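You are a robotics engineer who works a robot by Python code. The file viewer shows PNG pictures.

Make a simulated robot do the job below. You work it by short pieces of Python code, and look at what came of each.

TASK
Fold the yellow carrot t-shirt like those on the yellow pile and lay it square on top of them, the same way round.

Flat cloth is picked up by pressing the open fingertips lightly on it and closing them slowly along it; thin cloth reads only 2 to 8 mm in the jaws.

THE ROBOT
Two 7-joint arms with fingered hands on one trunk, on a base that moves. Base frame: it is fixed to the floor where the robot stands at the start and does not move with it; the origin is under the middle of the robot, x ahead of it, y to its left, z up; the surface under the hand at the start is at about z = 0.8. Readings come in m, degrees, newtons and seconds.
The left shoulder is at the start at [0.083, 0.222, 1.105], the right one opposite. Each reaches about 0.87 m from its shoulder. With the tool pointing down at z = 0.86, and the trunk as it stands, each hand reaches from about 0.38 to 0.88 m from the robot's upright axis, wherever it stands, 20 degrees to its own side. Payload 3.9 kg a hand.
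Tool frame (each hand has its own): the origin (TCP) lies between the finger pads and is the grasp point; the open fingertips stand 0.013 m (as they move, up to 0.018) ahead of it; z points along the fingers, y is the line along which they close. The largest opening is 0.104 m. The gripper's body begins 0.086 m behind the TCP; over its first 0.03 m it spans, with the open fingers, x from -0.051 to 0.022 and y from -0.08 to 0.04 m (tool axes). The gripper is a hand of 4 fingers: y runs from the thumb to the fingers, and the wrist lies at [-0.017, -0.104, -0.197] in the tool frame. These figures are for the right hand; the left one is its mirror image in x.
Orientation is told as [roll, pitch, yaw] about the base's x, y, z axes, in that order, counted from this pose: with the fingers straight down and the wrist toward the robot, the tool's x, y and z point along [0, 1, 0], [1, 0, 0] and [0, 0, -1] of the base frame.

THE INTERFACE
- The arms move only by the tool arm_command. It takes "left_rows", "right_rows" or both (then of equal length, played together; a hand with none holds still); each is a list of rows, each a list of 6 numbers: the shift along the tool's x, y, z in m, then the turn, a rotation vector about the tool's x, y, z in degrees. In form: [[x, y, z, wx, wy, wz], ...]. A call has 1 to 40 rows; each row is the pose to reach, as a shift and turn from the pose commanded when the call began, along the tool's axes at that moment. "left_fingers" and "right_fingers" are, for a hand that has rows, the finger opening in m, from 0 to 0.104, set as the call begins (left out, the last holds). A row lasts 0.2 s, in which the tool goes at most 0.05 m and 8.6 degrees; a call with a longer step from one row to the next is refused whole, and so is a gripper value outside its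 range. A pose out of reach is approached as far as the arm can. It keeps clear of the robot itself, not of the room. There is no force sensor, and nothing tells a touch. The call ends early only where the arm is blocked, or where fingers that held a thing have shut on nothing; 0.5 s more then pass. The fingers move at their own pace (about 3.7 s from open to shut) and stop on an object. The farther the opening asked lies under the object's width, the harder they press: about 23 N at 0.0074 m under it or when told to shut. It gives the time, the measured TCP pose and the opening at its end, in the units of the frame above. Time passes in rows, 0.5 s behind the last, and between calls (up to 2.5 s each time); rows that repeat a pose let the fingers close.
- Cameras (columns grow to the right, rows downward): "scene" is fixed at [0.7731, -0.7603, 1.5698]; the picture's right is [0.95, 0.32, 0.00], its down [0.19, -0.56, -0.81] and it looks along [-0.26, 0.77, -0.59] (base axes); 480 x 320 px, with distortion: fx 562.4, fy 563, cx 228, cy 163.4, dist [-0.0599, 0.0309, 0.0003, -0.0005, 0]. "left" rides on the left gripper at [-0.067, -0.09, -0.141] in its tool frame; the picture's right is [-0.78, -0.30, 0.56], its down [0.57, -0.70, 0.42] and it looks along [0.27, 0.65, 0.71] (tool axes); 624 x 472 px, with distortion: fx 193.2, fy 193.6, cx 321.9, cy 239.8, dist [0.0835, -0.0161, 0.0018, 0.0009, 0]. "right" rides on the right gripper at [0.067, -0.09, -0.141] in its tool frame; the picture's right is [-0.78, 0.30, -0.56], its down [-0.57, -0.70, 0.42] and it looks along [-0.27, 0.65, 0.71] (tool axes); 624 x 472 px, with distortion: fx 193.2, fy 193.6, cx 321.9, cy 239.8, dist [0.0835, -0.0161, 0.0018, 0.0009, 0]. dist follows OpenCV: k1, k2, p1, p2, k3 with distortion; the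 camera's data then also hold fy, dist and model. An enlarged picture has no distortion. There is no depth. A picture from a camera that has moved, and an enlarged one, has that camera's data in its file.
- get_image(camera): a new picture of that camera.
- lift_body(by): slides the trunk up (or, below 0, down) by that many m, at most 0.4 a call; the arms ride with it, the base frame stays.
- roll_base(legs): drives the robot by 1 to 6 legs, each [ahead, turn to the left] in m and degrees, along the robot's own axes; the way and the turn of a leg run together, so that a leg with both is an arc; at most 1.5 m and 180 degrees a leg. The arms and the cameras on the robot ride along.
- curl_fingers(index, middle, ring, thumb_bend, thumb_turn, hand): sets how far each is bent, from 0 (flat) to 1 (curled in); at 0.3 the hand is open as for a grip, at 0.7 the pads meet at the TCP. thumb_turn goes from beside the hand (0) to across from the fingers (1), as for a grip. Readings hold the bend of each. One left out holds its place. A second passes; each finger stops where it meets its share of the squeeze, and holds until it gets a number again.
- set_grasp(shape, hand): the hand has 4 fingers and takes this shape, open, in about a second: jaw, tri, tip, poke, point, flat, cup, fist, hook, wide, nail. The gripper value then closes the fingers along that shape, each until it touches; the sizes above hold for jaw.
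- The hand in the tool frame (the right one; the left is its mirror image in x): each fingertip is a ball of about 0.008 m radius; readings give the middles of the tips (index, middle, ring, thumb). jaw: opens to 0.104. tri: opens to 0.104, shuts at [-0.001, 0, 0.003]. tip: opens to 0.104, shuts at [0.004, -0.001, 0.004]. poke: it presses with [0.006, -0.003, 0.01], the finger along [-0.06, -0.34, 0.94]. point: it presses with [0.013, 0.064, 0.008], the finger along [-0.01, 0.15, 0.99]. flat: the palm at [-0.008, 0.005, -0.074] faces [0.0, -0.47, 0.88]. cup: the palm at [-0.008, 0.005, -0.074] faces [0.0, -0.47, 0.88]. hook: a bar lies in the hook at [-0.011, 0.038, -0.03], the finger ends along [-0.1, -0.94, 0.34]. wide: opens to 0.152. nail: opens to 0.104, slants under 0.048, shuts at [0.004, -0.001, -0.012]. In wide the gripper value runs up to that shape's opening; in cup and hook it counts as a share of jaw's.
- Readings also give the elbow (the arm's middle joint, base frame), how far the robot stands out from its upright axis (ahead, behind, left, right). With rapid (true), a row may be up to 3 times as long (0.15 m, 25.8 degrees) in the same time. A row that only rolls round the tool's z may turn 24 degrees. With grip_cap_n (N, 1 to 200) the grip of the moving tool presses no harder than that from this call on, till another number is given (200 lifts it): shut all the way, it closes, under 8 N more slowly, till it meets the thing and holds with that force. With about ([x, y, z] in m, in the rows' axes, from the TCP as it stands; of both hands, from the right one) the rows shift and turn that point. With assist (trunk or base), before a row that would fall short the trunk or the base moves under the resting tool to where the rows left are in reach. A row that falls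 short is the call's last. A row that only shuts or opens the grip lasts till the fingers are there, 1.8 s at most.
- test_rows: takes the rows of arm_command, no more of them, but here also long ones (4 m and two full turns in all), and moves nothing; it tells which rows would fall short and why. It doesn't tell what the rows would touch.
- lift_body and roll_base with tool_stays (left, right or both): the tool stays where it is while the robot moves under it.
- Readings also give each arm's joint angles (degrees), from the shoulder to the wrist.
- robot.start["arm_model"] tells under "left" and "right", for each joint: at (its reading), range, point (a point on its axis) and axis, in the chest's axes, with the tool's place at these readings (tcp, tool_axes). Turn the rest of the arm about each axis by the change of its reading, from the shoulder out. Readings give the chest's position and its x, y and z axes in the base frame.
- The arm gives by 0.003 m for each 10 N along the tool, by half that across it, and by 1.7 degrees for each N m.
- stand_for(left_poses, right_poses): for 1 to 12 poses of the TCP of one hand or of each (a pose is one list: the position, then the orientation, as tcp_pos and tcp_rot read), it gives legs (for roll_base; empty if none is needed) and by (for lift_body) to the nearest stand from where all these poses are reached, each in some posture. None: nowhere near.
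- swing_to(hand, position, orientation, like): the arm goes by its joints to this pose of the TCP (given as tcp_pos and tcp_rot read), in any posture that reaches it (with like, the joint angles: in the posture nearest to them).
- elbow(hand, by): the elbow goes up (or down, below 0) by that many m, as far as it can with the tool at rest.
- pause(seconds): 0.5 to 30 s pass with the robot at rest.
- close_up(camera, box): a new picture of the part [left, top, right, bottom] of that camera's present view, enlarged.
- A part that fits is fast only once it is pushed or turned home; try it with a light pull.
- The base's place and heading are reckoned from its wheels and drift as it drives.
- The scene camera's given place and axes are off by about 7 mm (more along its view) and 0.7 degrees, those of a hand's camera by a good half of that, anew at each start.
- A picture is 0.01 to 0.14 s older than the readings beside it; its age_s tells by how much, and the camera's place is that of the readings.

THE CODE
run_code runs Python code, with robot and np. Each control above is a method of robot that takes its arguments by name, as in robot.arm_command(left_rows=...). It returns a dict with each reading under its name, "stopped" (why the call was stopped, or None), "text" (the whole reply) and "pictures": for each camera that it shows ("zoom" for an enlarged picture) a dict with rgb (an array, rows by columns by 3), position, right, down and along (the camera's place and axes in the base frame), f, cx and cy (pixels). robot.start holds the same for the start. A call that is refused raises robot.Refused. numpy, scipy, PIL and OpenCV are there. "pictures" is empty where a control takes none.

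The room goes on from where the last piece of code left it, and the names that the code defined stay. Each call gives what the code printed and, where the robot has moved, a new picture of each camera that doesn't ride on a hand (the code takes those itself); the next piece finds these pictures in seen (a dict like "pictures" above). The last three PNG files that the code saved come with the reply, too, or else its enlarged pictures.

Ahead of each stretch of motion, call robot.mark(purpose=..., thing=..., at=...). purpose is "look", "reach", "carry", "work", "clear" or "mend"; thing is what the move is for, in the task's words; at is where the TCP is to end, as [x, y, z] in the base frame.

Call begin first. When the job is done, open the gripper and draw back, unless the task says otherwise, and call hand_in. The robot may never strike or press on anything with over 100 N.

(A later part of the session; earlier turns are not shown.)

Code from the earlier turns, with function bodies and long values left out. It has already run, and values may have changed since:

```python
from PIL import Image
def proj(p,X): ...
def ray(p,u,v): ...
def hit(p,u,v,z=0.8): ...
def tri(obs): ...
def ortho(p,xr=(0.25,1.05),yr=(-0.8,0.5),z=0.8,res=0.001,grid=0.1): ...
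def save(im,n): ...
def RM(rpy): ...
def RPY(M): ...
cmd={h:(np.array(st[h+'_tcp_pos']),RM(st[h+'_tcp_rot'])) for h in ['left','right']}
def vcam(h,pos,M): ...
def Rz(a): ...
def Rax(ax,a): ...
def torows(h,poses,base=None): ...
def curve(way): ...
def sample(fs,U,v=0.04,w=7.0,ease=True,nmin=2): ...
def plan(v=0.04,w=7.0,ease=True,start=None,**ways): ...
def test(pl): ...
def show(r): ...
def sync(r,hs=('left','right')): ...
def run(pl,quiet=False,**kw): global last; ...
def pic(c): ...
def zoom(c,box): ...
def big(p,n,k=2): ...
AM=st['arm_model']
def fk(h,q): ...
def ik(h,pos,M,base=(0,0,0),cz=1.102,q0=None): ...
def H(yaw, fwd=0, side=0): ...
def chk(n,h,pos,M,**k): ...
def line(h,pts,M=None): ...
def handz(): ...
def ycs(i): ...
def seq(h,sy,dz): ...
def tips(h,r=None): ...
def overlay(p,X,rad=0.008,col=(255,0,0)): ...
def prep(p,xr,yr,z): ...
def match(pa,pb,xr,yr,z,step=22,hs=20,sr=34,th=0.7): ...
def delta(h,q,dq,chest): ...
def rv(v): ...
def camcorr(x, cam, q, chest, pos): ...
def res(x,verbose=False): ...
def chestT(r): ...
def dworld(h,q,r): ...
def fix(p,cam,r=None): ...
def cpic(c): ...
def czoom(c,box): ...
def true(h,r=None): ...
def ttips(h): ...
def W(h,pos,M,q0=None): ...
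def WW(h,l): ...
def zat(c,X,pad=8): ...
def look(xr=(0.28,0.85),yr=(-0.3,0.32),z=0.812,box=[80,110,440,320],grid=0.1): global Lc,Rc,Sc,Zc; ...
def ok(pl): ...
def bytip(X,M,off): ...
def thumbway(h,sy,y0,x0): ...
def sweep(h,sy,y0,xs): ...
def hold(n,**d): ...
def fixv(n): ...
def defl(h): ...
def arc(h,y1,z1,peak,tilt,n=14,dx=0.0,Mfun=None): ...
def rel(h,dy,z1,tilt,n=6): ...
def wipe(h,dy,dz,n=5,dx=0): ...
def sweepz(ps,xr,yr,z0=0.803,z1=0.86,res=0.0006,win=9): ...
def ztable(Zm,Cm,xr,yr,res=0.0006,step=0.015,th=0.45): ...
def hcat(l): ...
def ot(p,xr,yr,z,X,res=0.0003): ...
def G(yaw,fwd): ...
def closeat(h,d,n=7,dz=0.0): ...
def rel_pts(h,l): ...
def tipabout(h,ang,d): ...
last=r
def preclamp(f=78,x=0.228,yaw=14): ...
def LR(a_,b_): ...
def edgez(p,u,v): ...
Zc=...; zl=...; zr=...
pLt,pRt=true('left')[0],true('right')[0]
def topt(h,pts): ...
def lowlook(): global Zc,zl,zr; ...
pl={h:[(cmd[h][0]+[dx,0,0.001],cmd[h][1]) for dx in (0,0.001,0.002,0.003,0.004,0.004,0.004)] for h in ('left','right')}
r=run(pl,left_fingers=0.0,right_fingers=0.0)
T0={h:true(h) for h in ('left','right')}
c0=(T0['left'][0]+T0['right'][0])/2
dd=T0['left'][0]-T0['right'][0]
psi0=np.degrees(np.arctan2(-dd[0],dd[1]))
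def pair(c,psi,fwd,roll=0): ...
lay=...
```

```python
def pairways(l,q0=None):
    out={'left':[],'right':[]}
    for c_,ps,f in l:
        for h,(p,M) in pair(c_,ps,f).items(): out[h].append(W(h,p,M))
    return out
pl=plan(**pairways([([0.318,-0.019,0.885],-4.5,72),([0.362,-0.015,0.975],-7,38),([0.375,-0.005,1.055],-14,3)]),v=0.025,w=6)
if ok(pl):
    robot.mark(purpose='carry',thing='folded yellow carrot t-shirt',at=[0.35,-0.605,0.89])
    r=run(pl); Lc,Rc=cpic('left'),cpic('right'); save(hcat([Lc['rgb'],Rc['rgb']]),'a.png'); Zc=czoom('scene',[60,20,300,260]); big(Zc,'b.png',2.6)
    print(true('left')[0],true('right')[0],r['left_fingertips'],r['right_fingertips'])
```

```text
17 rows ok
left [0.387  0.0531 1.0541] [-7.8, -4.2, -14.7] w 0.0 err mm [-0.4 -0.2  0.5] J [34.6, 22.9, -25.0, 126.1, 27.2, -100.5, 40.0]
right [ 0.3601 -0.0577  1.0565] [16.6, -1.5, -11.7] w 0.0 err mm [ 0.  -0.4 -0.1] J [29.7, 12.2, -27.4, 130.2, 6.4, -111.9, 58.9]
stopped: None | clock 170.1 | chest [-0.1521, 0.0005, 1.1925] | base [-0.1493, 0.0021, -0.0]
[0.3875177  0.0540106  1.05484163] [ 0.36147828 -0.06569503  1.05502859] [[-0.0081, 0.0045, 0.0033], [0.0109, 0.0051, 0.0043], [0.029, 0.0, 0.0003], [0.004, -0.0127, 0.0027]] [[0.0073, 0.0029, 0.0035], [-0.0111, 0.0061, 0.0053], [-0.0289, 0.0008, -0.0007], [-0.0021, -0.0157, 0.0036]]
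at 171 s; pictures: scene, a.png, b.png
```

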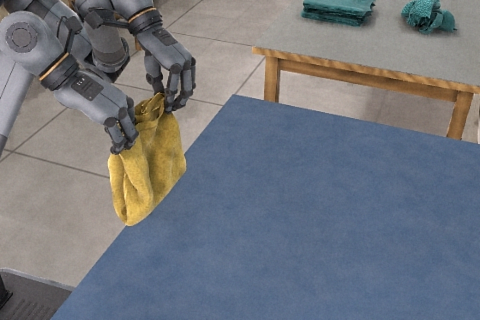

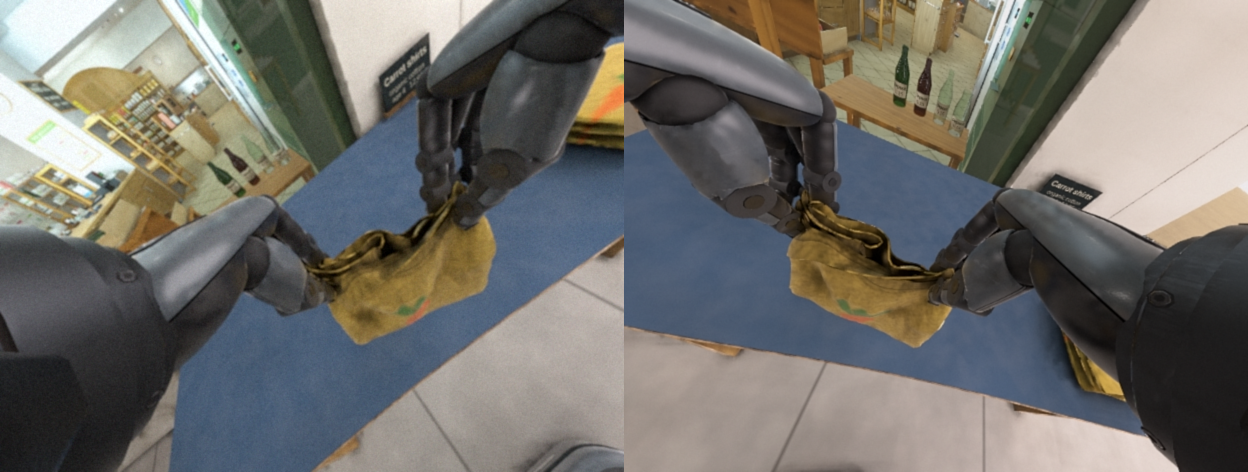

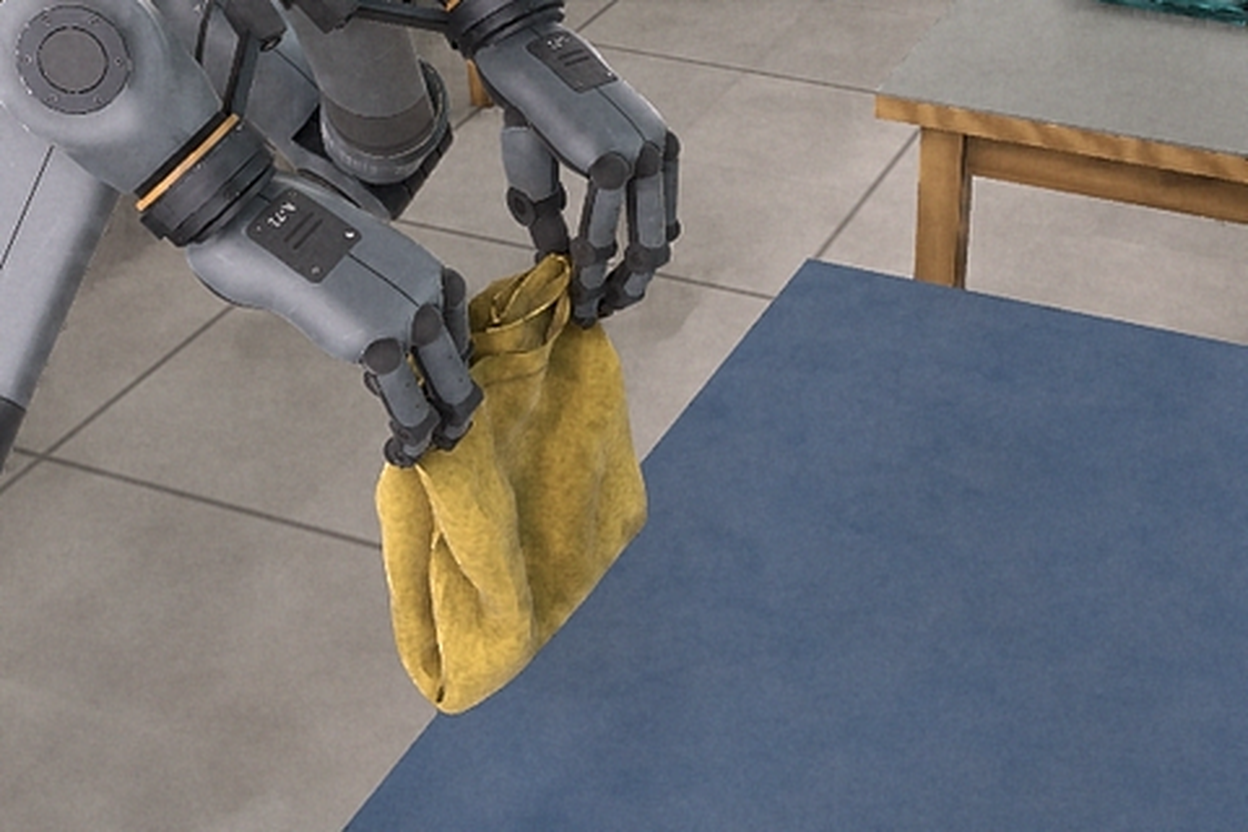

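```python
zl=czoom('left',[290,160,510,360]); zr=czoom('right',[145,170,355,360]); save(np.array(Image.fromarray(hcat([zl['rgb'],zr['rgb']])).resize((1560,589),Image.LANCZOS)),'a.png')
print('corner L',tri([(Zc,646/2.6,520/2.6),(Lc,359,345),(Rc,791-624,289)]))
print('corner R',tri([(Zc,452/2.6,713/2.6),(Lc,486,290),(Rc,916-624,348)]))
print('foot',hit(Lc,604,254,0.0),hit(Rc,1016-624,408,0.0))
lay=[([0.4115,-0.43,1.045],-90,-4),([0.4115,-0.51,0.98],-90,-18),([0.4115,-0.603,0.89],-90,-36),([0.4115,-0.67,0.905],-90,-15)]
rg=np.array(AM['left']['range']); outs=[]
for bx,by,hd in ((0.05,-0.08,-55),(0.08,-0.08,-60),(0.11,-0.05,-60),(0.11,-0.08,-65),(0.14,-0.03,-65),(0.14,-0.06,-72),(0.08,-0.12,-55),(0.05,-0.12,-50)):
  for cz in (1.192,1.28):
    s_=''
    for h in ('left','right'):
        q=last[h+'_joint angles']; mg=[]
        for c_,ps,f in lay:
            q,e,pts=ik(h,*pair(c_,ps,f)[h],base=(bx,by,hd),cz=cz,q0=q); mg.append((round(e),round(float(np.minimum(q-rg[:,0],rg[:,1]-q).min())),round(float(pts[3][2]),2)))
        s_+=f' {h} {mg}'
    print(bx,by,hd,cz,s_)
```

```text
corner L (array([0.39134524, 0.10435806, 0.86991532]), [0.005855000458885972, 0.011219232177280759, 0.008278885414339998])
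corner R (array([ 0.34392628, -0.08540272,  0.86361678]), [0.015069771978178987, 0.01121178098414577, 0.0051513109575447216])
foot [ 0.33114474 -0.82659246  0.        ] [ 0.31816962 -0.83138495  0.        ]
0.05 -0.08 -55 1.192  left [(0, 9, 0.99), (0, 11, 1.02), (4, 19, 1.16), (0, 35, 1.16)] right [(21, 3, 0.94), (5, 3, 0.95), (0, 8, 0.98), (0, 16, 0.97)]
0.05 -0.08 -55 1.28  left [(0, 21, 1.05), (0, 22, 1.08), (16, 19, 1.21), (8, 19, 1.21)] right [(0, 3, 1.01), (0, 11, 1.01), (0, 20, 1.04), (0, 25, 1.04)]
0.08 -0.08 -60 1.192  left [(0, 6, 0.98), (0, 8, 1.0), (0, 19, 1.09), (0, 36, 1.07)] right [(21, 3, 0.94), (7, 3, 0.95), (0, 8, 0.98), (0, 15, 0.97)]
0.08 -0.08 -60 1.28  left [(0, 15, 1.04), (0, 19, 1.07), (0, 25, 1.18), (0, 34, 1.15)] right [(0, 3, 1.01), (0, 11, 1.01), (0, 20, 1.04), (0, 24, 1.04)]
0.11 -0.05 -60 1.192  left [(0, 8, 0.98), (0, 10, 1.01), (0, 27, 1.13), (0, 32, 1.11)] right [(17, 3, 0.94), (6, 3, 0.95), (0, 7, 0.98), (0, 16, 0.97)]
0.11 -0.05 -60 1.28  left [(0, 17, 1.05), (0, 21, 1.07), (9, 19, 1.21), (1, 19, 1.21)] right [(0, 3, 1.0), (0, 11, 1.01), (0, 21, 1.04), (0, 29, 1.04)]
0.11 -0.08 -65 1.192  left [(0, 3, 0.96), (0, 5, 0.99), (0, 14, 1.05), (0, 32, 1.04)] right [(21, 3, 0.94), (8, 3, 0.95), (0, 8, 0.97), (0, 15, 0.97)]
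0.11 -0.08 -65 1.28  left [(0, 8, 1.03), (0, 17, 1.05), (0, 26, 1.13), (0, 36, 1.11)] right [(0, 3, 1.01), (0, 11, 1.01), (0, 20, 1.04), (0, 24, 1.04)]
0.14 -0.03 -65 1.192  left [(0, 7, 0.98), (0, 9, 1.01), (0, 23, 1.11), (0, 34, 1.09)] right [(0, 3, 1.11), (0, 19, 1.08), (0, 30, 1.07), (0, 39, 1.08)]
0.14 -0.03 -65 1.28  left [(0, 14, 1.04), (0, 20, 1.07), (4, 19, 1.21), (0, 36, 1.21)] right [(0, 3, 1.01), (0, 13, 1.02), (0, 24, 1.06), (0, 34, 1.06)]
0.14 -0.06 -72 1.192  left [(3, 3, 0.96), (0, 5, 0.99), (0, 12, 1.04), (0, 30, 1.03)] right [(0, 3, 1.11), (0, 19, 1.09), (0, 31, 1.07), (0, 39, 1.08)]
0.14 -0.06 -72 1.28  left [(0, 4, 1.02), (0, 15, 1.04), (0, 23, 1.11), (0, 40, 1.1)] right [(0, 3, 1.02), (0, 13, 1.02), (0, 24, 1.06), (0, 28, 1.06)]
0.08 -0.12 -55 1.192  left [(0, 4, 0.97), (0, 7, 1.0), (0, 16, 1.07), (0, 33, 1.06)] right [(26, 3, 0.93), (14, 3, 0.94), (0, 4, 0.95), (0, 15, 0.95)]
0.08 -0.12 -55 1.28  left [(0, 12, 1.04), (0, 18, 1.06), (0, 28, 1.14), (0, 31, 1.13)] right [(0, 3, 1.0), (0, 10, 1.0), (0, 15, 1.02), (0, 20, 1.02)]
0.05 -0.12 -50 1.192  left [(0, 7, 0.99), (0, 10, 1.02), (0, 24, 1.12), (0, 30, 1.1)] right [(26, 3, 0.93), (12, 3, 0.94), (0, 4, 0.95), (0, 16, 0.95)]
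0.05 -0.12 -50 1.28  left [(0, 19, 1.05), (0, 20, 1.08), (6, 19, 1.21), (0, 31, 1.21)] right [(0, 3, 1.01), (0, 10, 1.01), (0, 15, 1.02), (0, 21, 1.02)]
at 171 s; pictures: a.png
```

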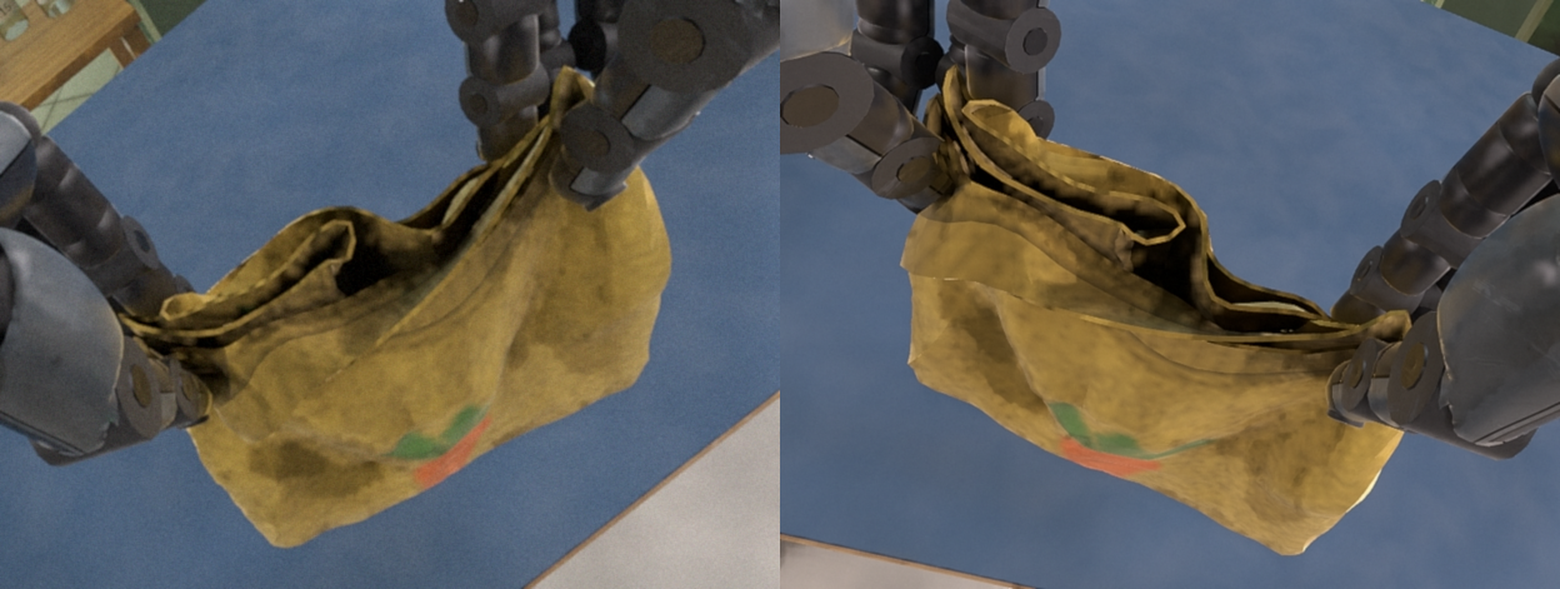

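```python
Lc,Rc,Sc=cpic('left'),cpic('right'),cpic('scene')
save(np.hstack([Lc['rgb'],Rc['rgb']]),'a.png'); big(Sc,'b.png',2.4)
p=fixv('R1'); big(p,'c.png',1.6)
for h in ('left','right'): print(h,true(h)[0], np.round(ttips(h),3))
```

```text
left [0.3875177  0.0540106  1.05484163] [[0.39  0.045 1.053]
 [0.395 0.063 1.05 ]
 [0.395 0.082 1.051]
 [0.376 0.061 1.051]]
right [ 0.36147828 -0.06569503  1.05502859] [[ 0.366 -0.059  1.054]
 [ 0.366 -0.076  1.047]
 [ 0.356 -0.093  1.048]
 [ 0.346 -0.063  1.05 ]]
at 171 s; pictures: a.png, b.png, c.png
```

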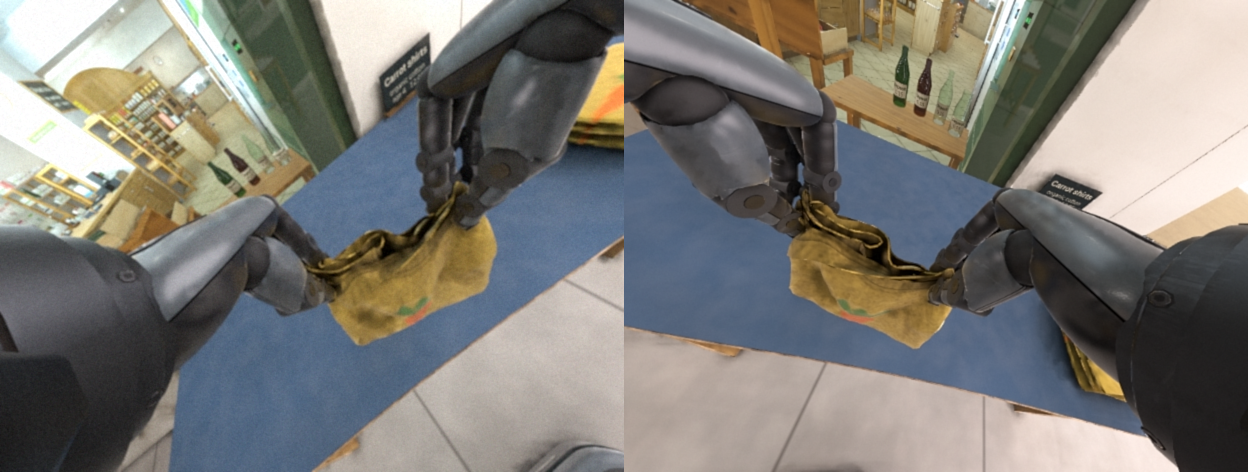

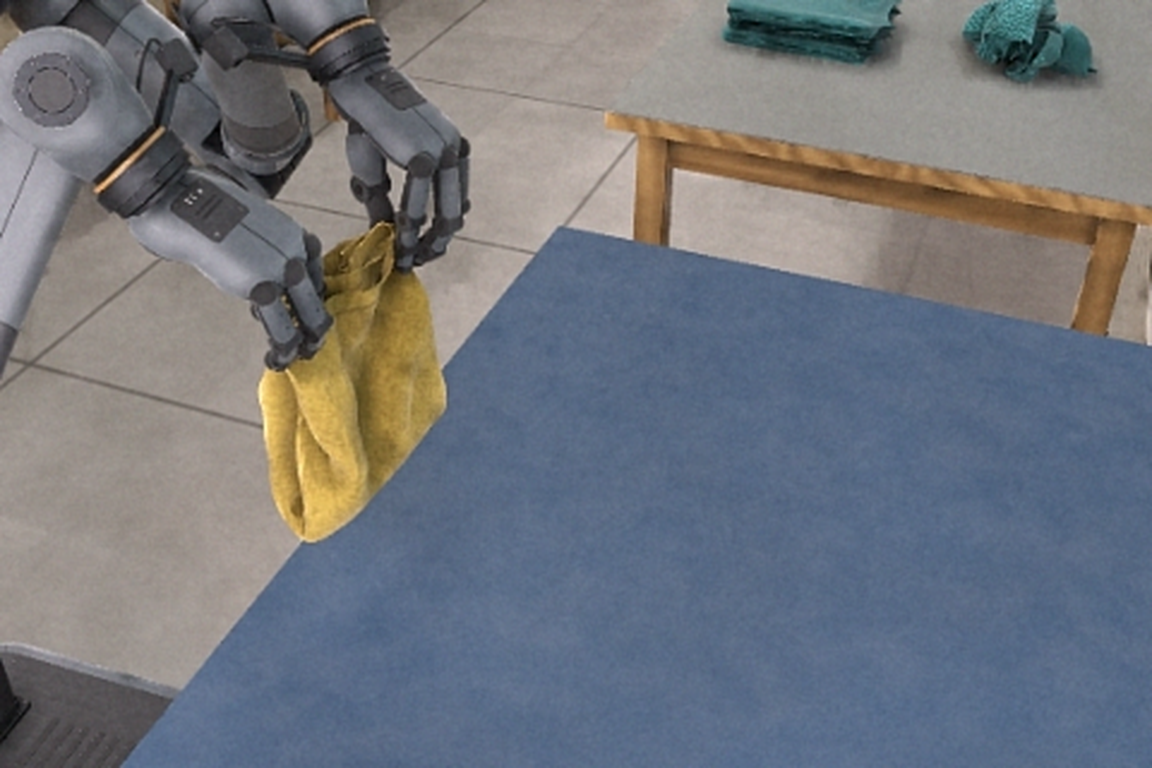

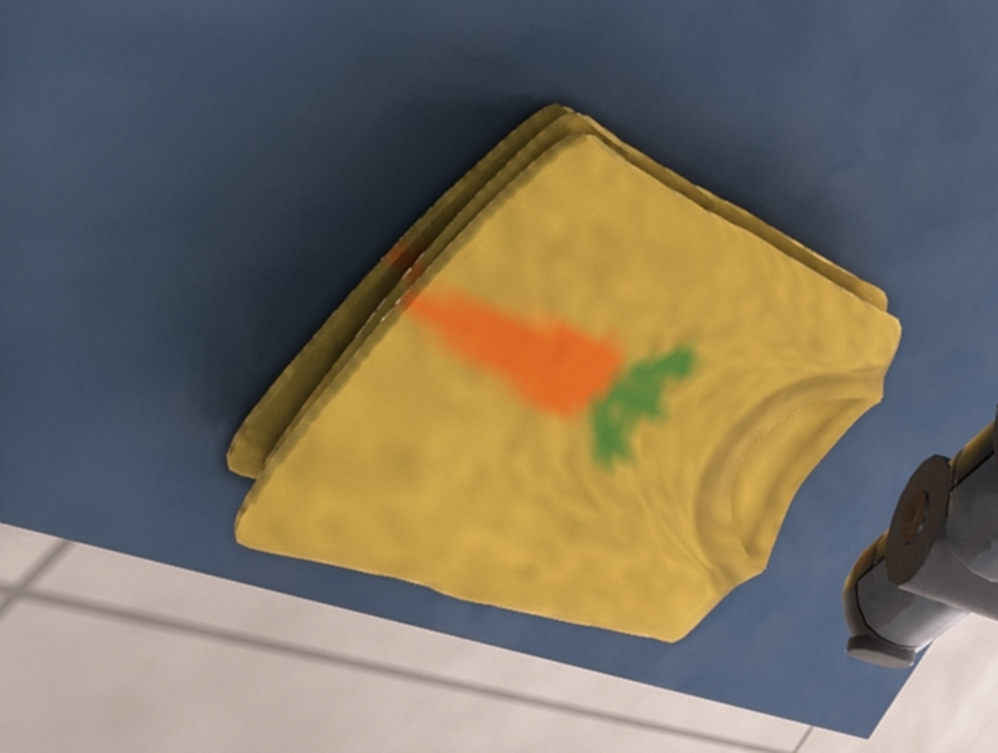

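```python
for nm,p,pts in [('L',Lc,[(345,450),(358,440),(615,248),(580,447),(535,465),(615,455)]),('R',Rc,[(742-624,350),(690-624,343),(1015-624,408),(1050-624,413)])]:
    for u,v in pts: print(nm,(u,v),[np.round(hit(p,u,v,z),2).tolist() for z in (0.03,0.25,0.7)])
for u,v in [(5,648),(100,672),(178,692)]:
    print('S',[np.round(hit(Sc,u/2.4,v/2.4,z),2).tolist() for z in (0.15,0.25,0.35)])
print(robot.start['text'][:3000])
# bottom corners
print(tri([(Sc,310/2.4,541/2.4),(Rc,918-624,348)]), tri([(Sc,445/2.4,408/2.4),(Lc,360,346)]))
```

```text
L (345, 450) [[0.41, 0.55, 0.03], [0.39, 0.45, 0.25], [0.33, 0.25, 0.7]]
L (358, 440) [[0.4, 0.47, 0.03], [0.38, 0.39, 0.25], [0.33, 0.22, 0.7]]
L (615, 248) [[0.32, -0.85, 0.03], [0.32, -0.68, 0.25], [0.3, -0.34, 0.7]]
L (580, 447) [[0.06, -0.15, 0.03], [0.1, -0.12, 0.25], [0.18, -0.04, 0.7]]
L (535, 465) [[0.09, -0.01, 0.03], [0.12, -0.0, 0.25], [0.2, 0.01, 0.7]]
L (615, 455) [[0.01, -0.2, 0.03], [0.06, -0.16, 0.25], [0.16, -0.07, 0.7]]
R (118, 350) [[0.41, 0.47, 0.03], [0.39, 0.38, 0.25], [0.33, 0.19, 0.7]]
R (66, 343) [[0.42, 0.65, 0.03], [0.39, 0.52, 0.25], [0.34, 0.27, 0.7]]
R (391, 408) [[0.32, -0.8, 0.03], [0.31, -0.66, 0.25], [0.29, -0.36, 0.7]]
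R (426, 413) [[0.32, -1.02, 0.03], [0.31, -0.83, 0.25], [0.29, -0.45, 0.7]]
S [[-0.37, 0.26, 0.15], [-0.29, 0.19, 0.25], [-0.21, 0.12, 0.35]]
S [[-0.22, 0.27, 0.15], [-0.15, 0.19, 0.25], [-0.08, 0.12, 0.35]]
S [[-0.09, 0.27, 0.15], [-0.03, 0.2, 0.25], [0.03, 0.12, 0.35]]
clock: 0.0
left_tcp_pos: [0.5106, 0.1798, 1.0191]
left_tcp_rot: [-0.3, -0.5, -0.2]
left_width: 0.1037
left_shape: jaw
left_bend: [0.3, 0.3, 0.3, 0.3, 0.98]
left_fingertips: [[-0.0112, 0.059, 0.0029], [0.0115, 0.0601, 0.0046], [0.0348, 0.0601, 0.0], [-0.0004, -0.0606, 0.0011]]
left_joint angles: [41.0, 61.4, -20.8, 136.4, 55.3, -101.4, 60.6]
left_elbow: [0.2448, 0.4489, 1.0252]
right_tcp_pos: [0.5129, -0.1608, 1.0164]
right_tcp_rot: [0.0, 0.3, 0.3]
right_width: 0.1037
right_shape: jaw
right_bend: [0.3, 0.3, 0.3, 0.3, 0.98]
right_fingertips: [[0.012, 0.0589, 0.0032], [-0.0108, 0.0604, 0.0042], [-0.0349, 0.0597, -0.0001], [0.0003, -0.0603, 0.0009]]
right_joint angles: [45.3, 60.2, -25.7, 135.3, 55.3, -102.0, 63.3]
right_elbow: [0.2601, -0.4409, 1.0321]
trunk travel left (down, up): [-0.553, 0.387]
robot x, y, heading: [0.0, 0.0041, -0.1]
stands out: [0.59, 0.24, 0.52, 0.52]
chest position: [0.0003, -0.0001, 1.1021]
chest axes: [[1.0, 0.0, -0.0002], [0.0, 1.0, 0.0], [0.0002, 0.0, 1.0]]
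(array([ 0.34742537, -0.08293862,  0.86310716]), [0.009610546079073317, 0.009610546079073341]) (array([0.39161045, 0.09783466, 0.87123163]), [0.007653776137342018, 0.007653776137342165])
at 171 s; pictures: none, as the robot has not moved
```

```python
LAY=[([0.4115,-0.425,1.05],-90,0),([0.4115,-0.52,0.985],-90,-18),([0.4115,-0.62,0.89],-90,-36),([0.4115,-0.69,0.905],-90,-15)]
res=[]
for th in (45,50,55,60):
  for R_ in (0.24,0.27,0.30):
    b=(-0.152+R_*np.sin(np.radians(th)),-R_*(1-np.cos(np.radians(th))),-th)
    for cz in (1.25,1.28,1.31):
      es=[];mg=[]
      for h in ('left','right'):
        q=last[h+'_joint angles']; rg=np.array(AM[h]['range'])
        for c_,ps,f in LAY:
            p,M=pair(c_,ps,f)[h]; q,e,pts=ik(h,p,M,base=b,cz=cz,q0=q); es.append(e); mg.append(np.min(np.minimum(q-rg[:,0],rg[:,1]-q)))
      end=np.array(b[:2])+Rz(-th)[:2,:2]@np.array([0.527,-0.005])
      print(th,R_,cz,np.round(b,3),'bundle',np.round(end,2),'err',np.round(es,0).astype(int),'mg',np.round(mg).astype(int))
```

```text
45 0.24 1.25 [  0.018  -0.07  -45.   ] bundle [ 0.39 -0.45] err [ 0  0 58 55  0  0  0  0] mg [24 25 19 19  3  8 16 24]
45 0.24 1.28 [  0.018  -0.07  -45.   ] bundle [ 0.39 -0.45] err [ 0  0 63 60  0  0  0  0] mg [27 28 19 19  3 11 21 30]
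45 0.24 1.31 [  0.018  -0.07  -45.   ] bundle [ 0.39 -0.45] err [ 0  0 68 66  0  0  0  0] mg [31 32 19 19  3 14 27 37]
45 0.27 1.25 [  0.039  -0.079 -45.   ] bundle [ 0.41 -0.46] err [ 0  0 48 44  0  0  0  0] mg [23 23 19 19  3  7 14 22]
45 0.27 1.28 [  0.039  -0.079 -45.   ] bundle [ 0.41 -0.46] err [ 0  0 53 49  0  0  0  0] mg [27 27 19 19  3 10 19 28]
45 0.27 1.31 [  0.039  -0.079 -45.   ] bundle [ 0.41 -0.46] err [ 0  0 58 56  0  0  0  0] mg [30 30 19 19  3 13 25 36]
45 0.3 1.25 [  0.06   -0.088 -45.   ] bundle [ 0.43 -0.46] err [ 0  0 39 34  0  0  0  0] mg [22 22 19 19  3  6 12 21]
45 0.3 1.28 [  0.06   -0.088 -45.   ] bundle [ 0.43 -0.46] err [ 0  0 43 39  0  0  0  0] mg [25 25 18 18  3  9 17 27]
45 0.3 1.31 [  0.06   -0.088 -45.   ] bundle [ 0.43 -0.46] err [ 0  0 49 45  0  0  0  0] mg [26 29 18 17  3 12 22 35]
50 0.24 1.25 [  0.032  -0.086 -50.   ] bundle [ 0.37 -0.49] err [ 0  0 34 29  0  0  0  0] mg [21 20 19 19  3  7 16 21]
50 0.24 1.28 [  0.032  -0.086 -50.   ] bundle [ 0.37 -0.49] err [ 0  0 38 34  0  0  0  0] mg [25 24 19 19  3 11 21 27]
50 0.24 1.31 [  0.032  -0.086 -50.   ] bundle [ 0.37 -0.49] err [ 0  0 44 40  0  0  0  0] mg [26 27 19 19  3 14 27 34]
50 0.27 1.25 [  0.055  -0.096 -50.   ] bundle [ 0.39 -0.5 ] err [ 0  0 23 17  0  0  0  0] mg [19 19 19 19  3  5 14 19]
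50 0.27 1.28 [  0.055  -0.096 -50.   ] bundle [ 0.39 -0.5 ] err [ 0  0 27 22  0  0  0  0] mg [20 22 19 19  3 10 19 25]
50 0.27 1.31 [  0.055  -0.096 -50.   ] bundle [ 0.39 -0.5 ] err [ 0  0 33 28  0  0  0  0] mg [21 26 19 19  3 13 24 32]
50 0.3 1.25 [  0.078  -0.107 -50.   ] bundle [ 0.41 -0.51] err [ 0  0 12  5  0  0  0  0] mg [14 17 19 19  3  4 12 18]
50 0.3 1.28 [  0.078  -0.107 -50.   ] bundle [ 0.41 -0.51] err [ 0  0 17 10  0  0  0  0] mg [15 21 19 19  3  9 16 24]
50 0.3 1.31 [  0.078  -0.107 -50.   ] bundle [ 0.41 -0.51] err [ 0  0 22 16  0  0  0  0] mg [16 24 19 19  3 12 22 32]
55 0.24 1.25 [  0.045  -0.102 -55.   ] bundle [ 0.34 -0.54] err [0 0 9 3 0 0 0 0] mg [15 16 19 19  3  4 12 18]
55 0.24 1.28 [  0.045  -0.102 -55.   ] bundle [ 0.34 -0.54] err [ 0  0 14  8  0  0  0  0] mg [16 19 19 19  3 11 19 23]
55 0.24 1.31 [  0.045  -0.102 -55.   ] bundle [ 0.34 -0.54] err [ 0  0 20 14  0  0  0  0] mg [18 23 19 19  3 14 26 31]
55 0.27 1.25 [  0.069  -0.115 -55.   ] bundle [ 0.37 -0.55] err [0 0 0 0 0 0 0 0] mg [10 14 27 30  3  3 11 16]
55 0.27 1.28 [  0.069  -0.115 -55.   ] bundle [ 0.37 -0.55] err [0 0 2 0 0 0 0 0] mg [11 18 19 37  3 10 17 22]
55 0.27 1.31 [  0.069  -0.115 -55.   ] bundle [ 0.37 -0.55] err [0 0 8 0 0 0 0 0] mg [12 22 19 19  3 13 24 29]
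55 0.3 1.25 [  0.094  -0.128 -55.   ] bundle [ 0.39 -0.56] err [0 0 0 0 0 0 0 0] mg [ 5 13 24 30  3  3 10 16]
55 0.3 1.28 [  0.094  -0.128 -55.   ] bundle [ 0.39 -0.56] err [0 0 0 0 0 0 0 0] mg [ 6 17 28 29  3  9 15 21]
55 0.3 1.31 [  0.094  -0.128 -55.   ] bundle [ 0.39 -0.56] err [0 0 0 0 0 0 0 0] mg [ 8 21 25 28  3 12 21 29]
60 0.24 1.25 [  0.056  -0.12  -60.   ] bundle [ 0.32 -0.58] err [0 0 0 0 0 0 0 0] mg [ 8 11 24 35  3  3 10 15]
60 0.24 1.28 [  0.056  -0.12  -60.   ] bundle [ 0.32 -0.58] err [0 0 0 0 0 0 0 0] mg [ 9 15 29 34  3 10 15 20]
60 0.24 1.31 [  0.056  -0.12  -60.   ] bundle [ 0.32 -0.58] err [0 0 0 0 0 0 0 0] mg [10 19 29 34  3 14 23 27]
60 0.27 1.25 [  0.082  -0.135 -60.   ] bundle [ 0.34 -0.59] err [0 0 0 0 0 0 0 0] mg [ 3  4 17 30  3  3  9 15]
60 0.27 1.28 [  0.082  -0.135 -60.   ] bundle [ 0.34 -0.59] err [0 0 0 0 0 0 0 0] mg [ 3 14 24 35  3  9 13 19]
60 0.27 1.31 [  0.082  -0.135 -60.   ] bundle [ 0.34 -0.59] err [0 0 0 0 0 0 0 0] mg [ 5 18 28 34  3 13 21 26]
60 0.3 1.25 [  0.108  -0.15  -60.   ] bundle [ 0.37 -0.61] err [20  0  0  0  0  0  0  0] mg [ 3  4 15 32  3  3  8 14]
60 0.3 1.28 [  0.108  -0.15  -60.   ] bundle [ 0.37 -0.61] err [12  0  0  0  0  0  0  0] mg [ 3  4 17 24  3  9 12 18]
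60 0.3 1.31 [  0.108  -0.15  -60.   ] bundle [ 0.37 -0.61] err [0 0 0 0 0 0 0 0] mg [ 3  7 19 18  3 12 21 26]
at 171 s; pictures: none, as the robot has not moved
```

```python
robot.mark(purpose='carry',thing='yellow carrot t-shirt',at=[0.37,-0.56,1.14])
r=robot.lift_body(by=0.085); last=r; sync(r); print(r['stopped'],r['chest position'])
if not r['stopped']:
    r=robot.roll_base(legs=[[0.274,-56]]); last=r; sync(r); print(r['text'])
Lc,Rc,Sc=cpic('left'),cpic('right'),cpic('scene')
save(np.hstack([Lc['rgb'],Rc['rgb']]),'a.png')
for h in ('left','right'): print(h,true(h)[0])
```

```text
None [-0.1517, 0.0005, 1.2771]
clock: 176.4
left_tcp_pos: [0.4239, -0.5259, 1.139]
left_tcp_rot: [-7.8, -4.2, -69.2]
left_width: 0.0
left_shape: jaw
left_bend: [0.69, 0.71, 0.72, 0.69, 1.0]
left_fingertips: [[-0.007, 0.0041, 0.0045], [0.0111, 0.0037, 0.0034], [0.029, 0.0, 0.0003], [0.004, -0.0127, 0.0027]]
left_joint angles: [34.7, 23.3, -25.2, 126.1, 27.5, -100.2, 40.3]
left_elbow: [0.4719, -0.159, 1.0719]
right_tcp_pos: [0.3176, -0.5684, 1.1417]
right_tcp_rot: [16.6, -1.6, -66.2]
right_width: 0.0
right_shape: jaw
right_bend: [0.7, 0.69, 0.72, 0.7, 1.0]
right_fingertips: [[0.0073, 0.0029, 0.0035], [-0.0112, 0.0072, 0.0054], [-0.0289, 0.0008, -0.0007], [-0.0046, -0.0152, 0.0037]]
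right_joint angles: [29.8, 12.4, -27.4, 130.3, 6.5, -111.8, 58.9]
right_elbow: [0.0012, -0.465, 1.0409]
trunk travel left (down, up): [-0.728, 0.212]
robot x, y, heading: [0.0716, -0.1169, -54.9]
stands out: [0.59, 0.24, 0.38, 0.33]
chest position: [0.0683, -0.1168, 1.2773]
chest axes: [[0.5784, -0.8157, -0.0002], [0.8157, 0.5784, -0.0001], [0.0002, -0.0001, 1.0]]
left [ 0.4249589  -0.52579381  1.13974764]
right [ 0.31189086 -0.57416214  1.14025204]
at 177 s; pictures: scene, a.png
```

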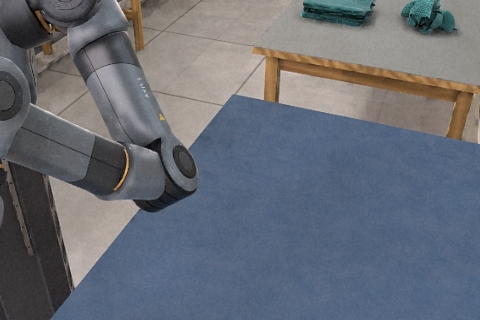

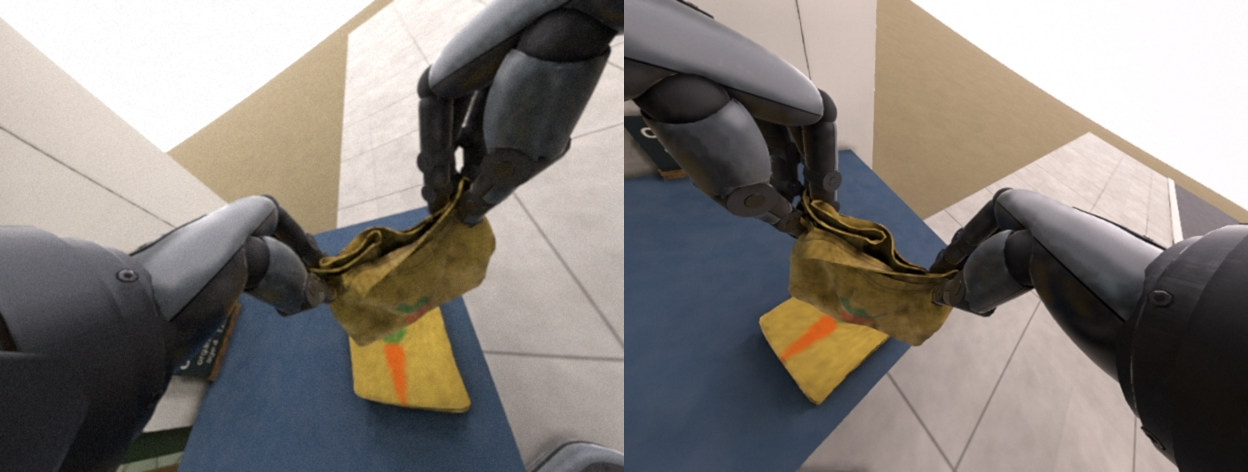

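```python
Zl=czoom('left',[330,290,490,430]); Zr=czoom('right',[120,280,290,420])
big(Zl,'a.png',1.5); big(Zr,'b.png',1.5)
xr=(0.25,0.58); yr=(-0.72,-0.37)
save(np.hstack([ortho(p,xr,yr,z=0.857,res=0.0007,grid=0.05) for p in (Zl,Zr,fixv('R1'))]),'c.png')
print(Zl['rgb'].shape,Zr['rgb'].shape)
```

```text
(471, 624, 3) (471, 624, 3)
at 178 s; pictures: a.png, b.png, c.png
```

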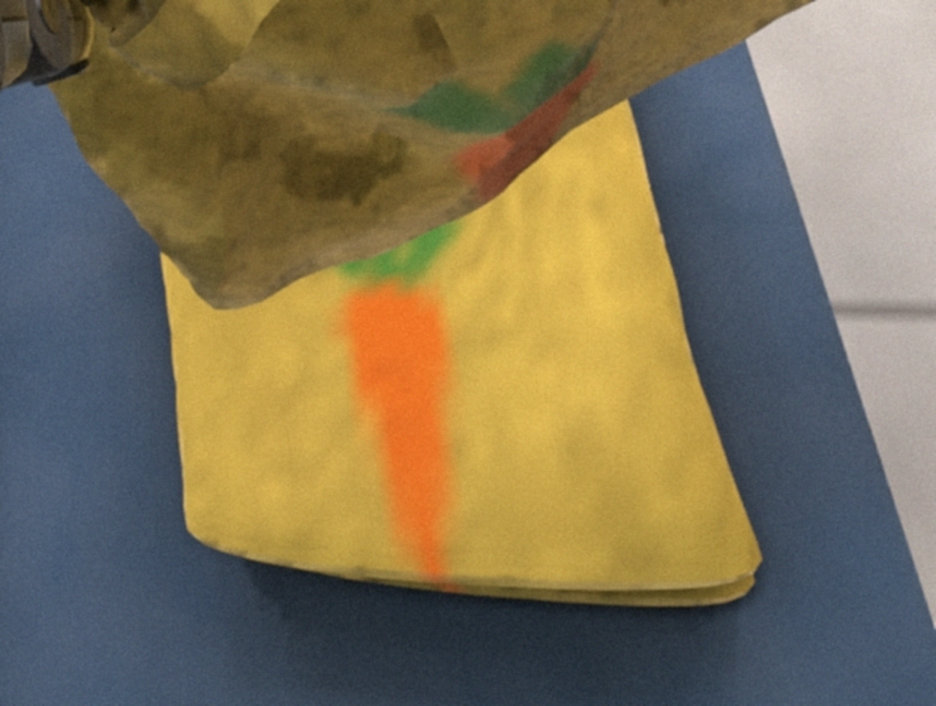

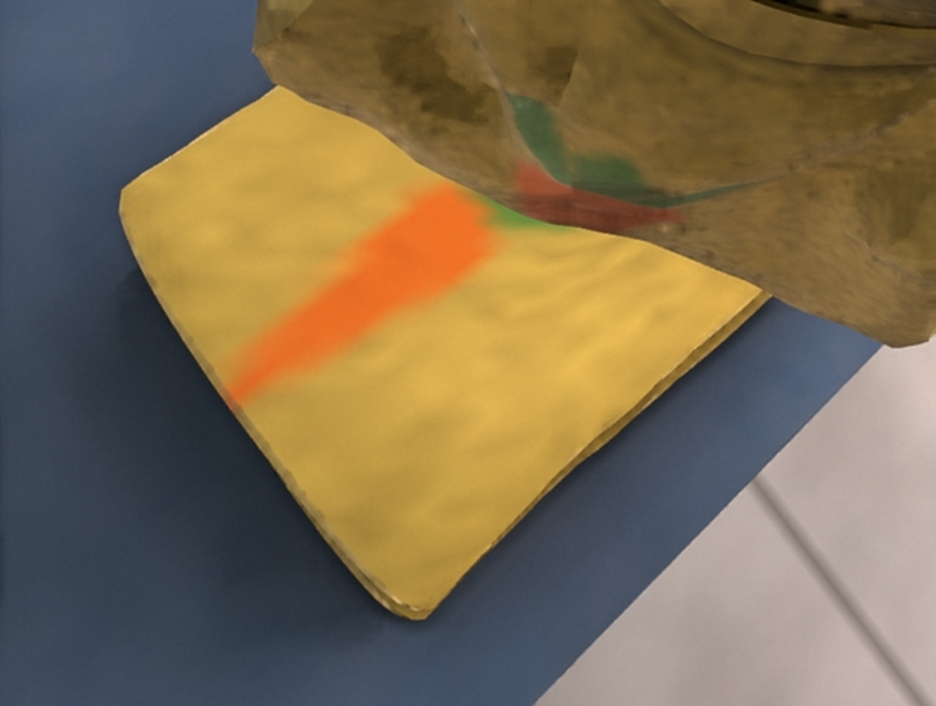

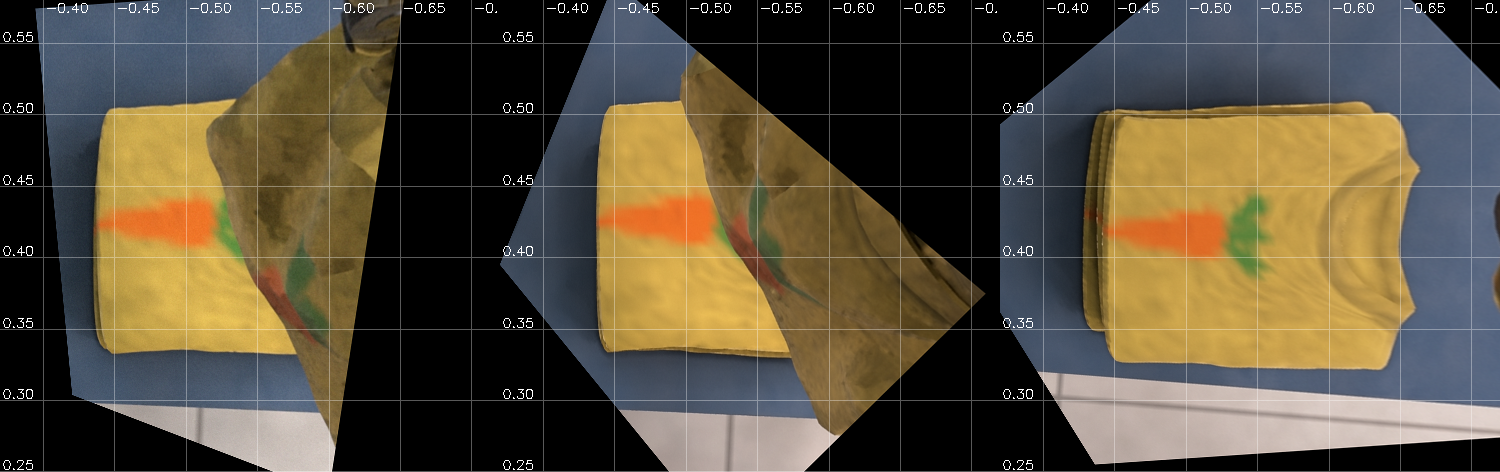

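```python
print(cmd['left'][0],cmd['right'][0])
wp=[([0.414,-0.425,1.06],-90,1)]
for h in ('left','right'):
    b=(last['chest position'][0],last['chest position'][1],-54.66)
    q=last[h+'_joint angles']
    for c_,ps,f in wp+[([0.414,-0.52,0.985],-90,-18),([0.414,-0.615,0.89],-90,-36),([0.414,-0.69,0.905],-90,-15)]:
        p,M=pair(c_,ps,f)[h]; q,e,pts=ik(h,p,M,base=b,cz=1.277,q0=q); print(h,np.round(p,3),round(e,1),np.round(q),np.round(pts[3],2))
pl=plan(v=0.025,w=4.0,**pairways(wp)); ok(pl)
d=[np.linalg.norm(a[0]-b[0]) for a,b in zip(pl['left'],pl['right'])]; print(np.round(d,4))
```

```text
[ 0.4239 -0.5259  1.139 ] [ 0.3176 -0.5684  1.1417]
left [ 0.476 -0.424  1.06 ] 0.0 [ 12.  29.  -7. 134.  48. -94.   7.] [ 0.45 -0.04  1.03]
left [ 0.476 -0.519  0.985] 0.0 [ 33.  22. -23. 101.  42. -97.   9.] [ 0.47 -0.16  1.06]
left [ 0.476 -0.614  0.891] 0.1 [ 71.   3. -50.  23.  64. -78.  -3.] [ 0.4  -0.32  1.19]
left [ 0.476 -0.689  0.905] 0.0 [ 66.   8. -46.  36.  61. -62.  -1.] [ 0.42 -0.3   1.18]
right [ 0.352 -0.426  1.06 ] 0.0 [   8.  -14.  -55.  117.  -43. -112.   75.] [ 0.03 -0.29  1.  ]
right [ 0.352 -0.521  0.985] 0.0 [  11.  -15.  -29.  110.  -20. -105.   67.] [ 0.04 -0.31  1.01]
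right [ 0.352 -0.616  0.889] 0.0 [ 25.  -9.  -6.  84.   4. -97.  61.] [ 0.06 -0.39  1.03]
right [ 0.352 -0.691  0.905] 0.0 [ 25.  -3. -12.  84.  -6. -84.  61.] [ 0.04 -0.41  1.03]
9 rows ok
[0.1142 0.1136 0.1133 0.1133 0.1137 0.1145 0.1156 0.1166 0.1171]
at 178 s; pictures: scene
```

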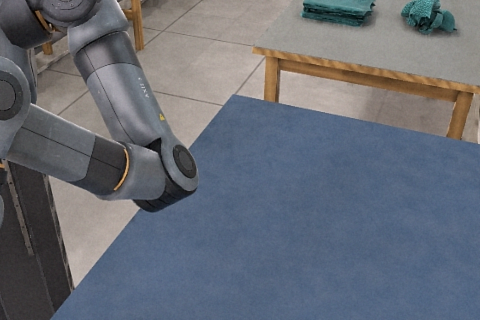

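```python
full=plan(v=0.025,w=4.0,**pairways(wp+[([0.414,-0.52,0.985],-90,-18),([0.414,-0.62,0.89],-90,-34),([0.414,-0.69,0.905],-90,-15)])); g=ok(full)
if g:
    robot.mark(purpose='carry',thing='yellow carrot t-shirt',at=[0.414,-0.425,1.06])
    r=run(pl)
    Lc,Rc=cpic('left'),cpic('right')
    save(np.hstack([Lc['rgb'],Rc['rgb']]),'a.png')
    for h in ('left','right'): print(h,true(h)[0])
```

```text
26 rows ok
left [ 0.4751 -0.4239  1.0587] [-7.9, -2.5, -90.2] w 0.0 err mm [ 0.1 -0.4 -0.5] J [11.4, 32.1, -7.9, 133.9, 49.6, -91.0, 8.8]
right [ 0.3575 -0.4206  1.0624] [17.0, 0.2, -87.8] w 0.0 err mm [-0.4  0.1  0.5] J [83.8, 34.9, -87.4, 135.3, 47.6, -105.2, 155.3]
stopped: None | clock 182.6 | chest [0.068, -0.1171, 1.2761] | base [0.0718, -0.1172, -54.9]
left [ 0.47582766 -0.42391798  1.05951838]
right [ 0.35948911 -0.41927113  1.06454451]
at 183 s; pictures: scene, a.png
```

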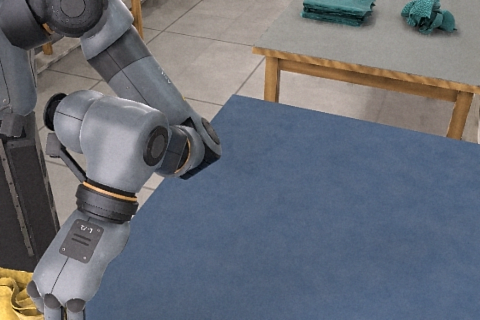

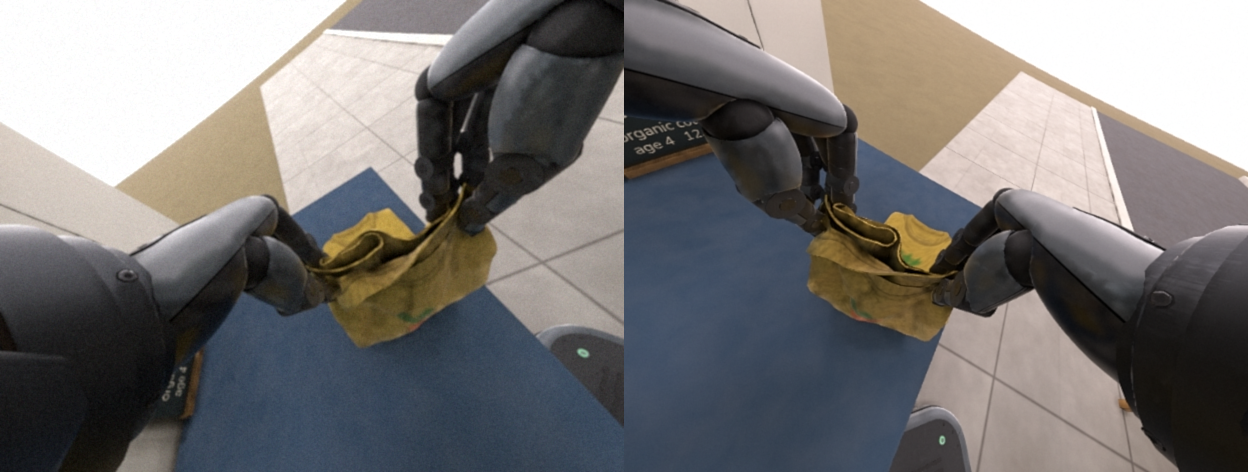

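```python
Zl=czoom('left',[295,170,515,360]); Zr=czoom('right',[160,180,350,350])
big(Zl,'a.png',1.7); big(Zr,'b.png',1.7)
big(cpic('scene'),'c.png',2)
print(last['right_elbow'],last['left_elbow'])
```

```text
[0.0531, -0.5849, 1.2812] [0.4608, -0.0322, 1.0379]
at 183 s; pictures: a.png, b.png, c.png
```

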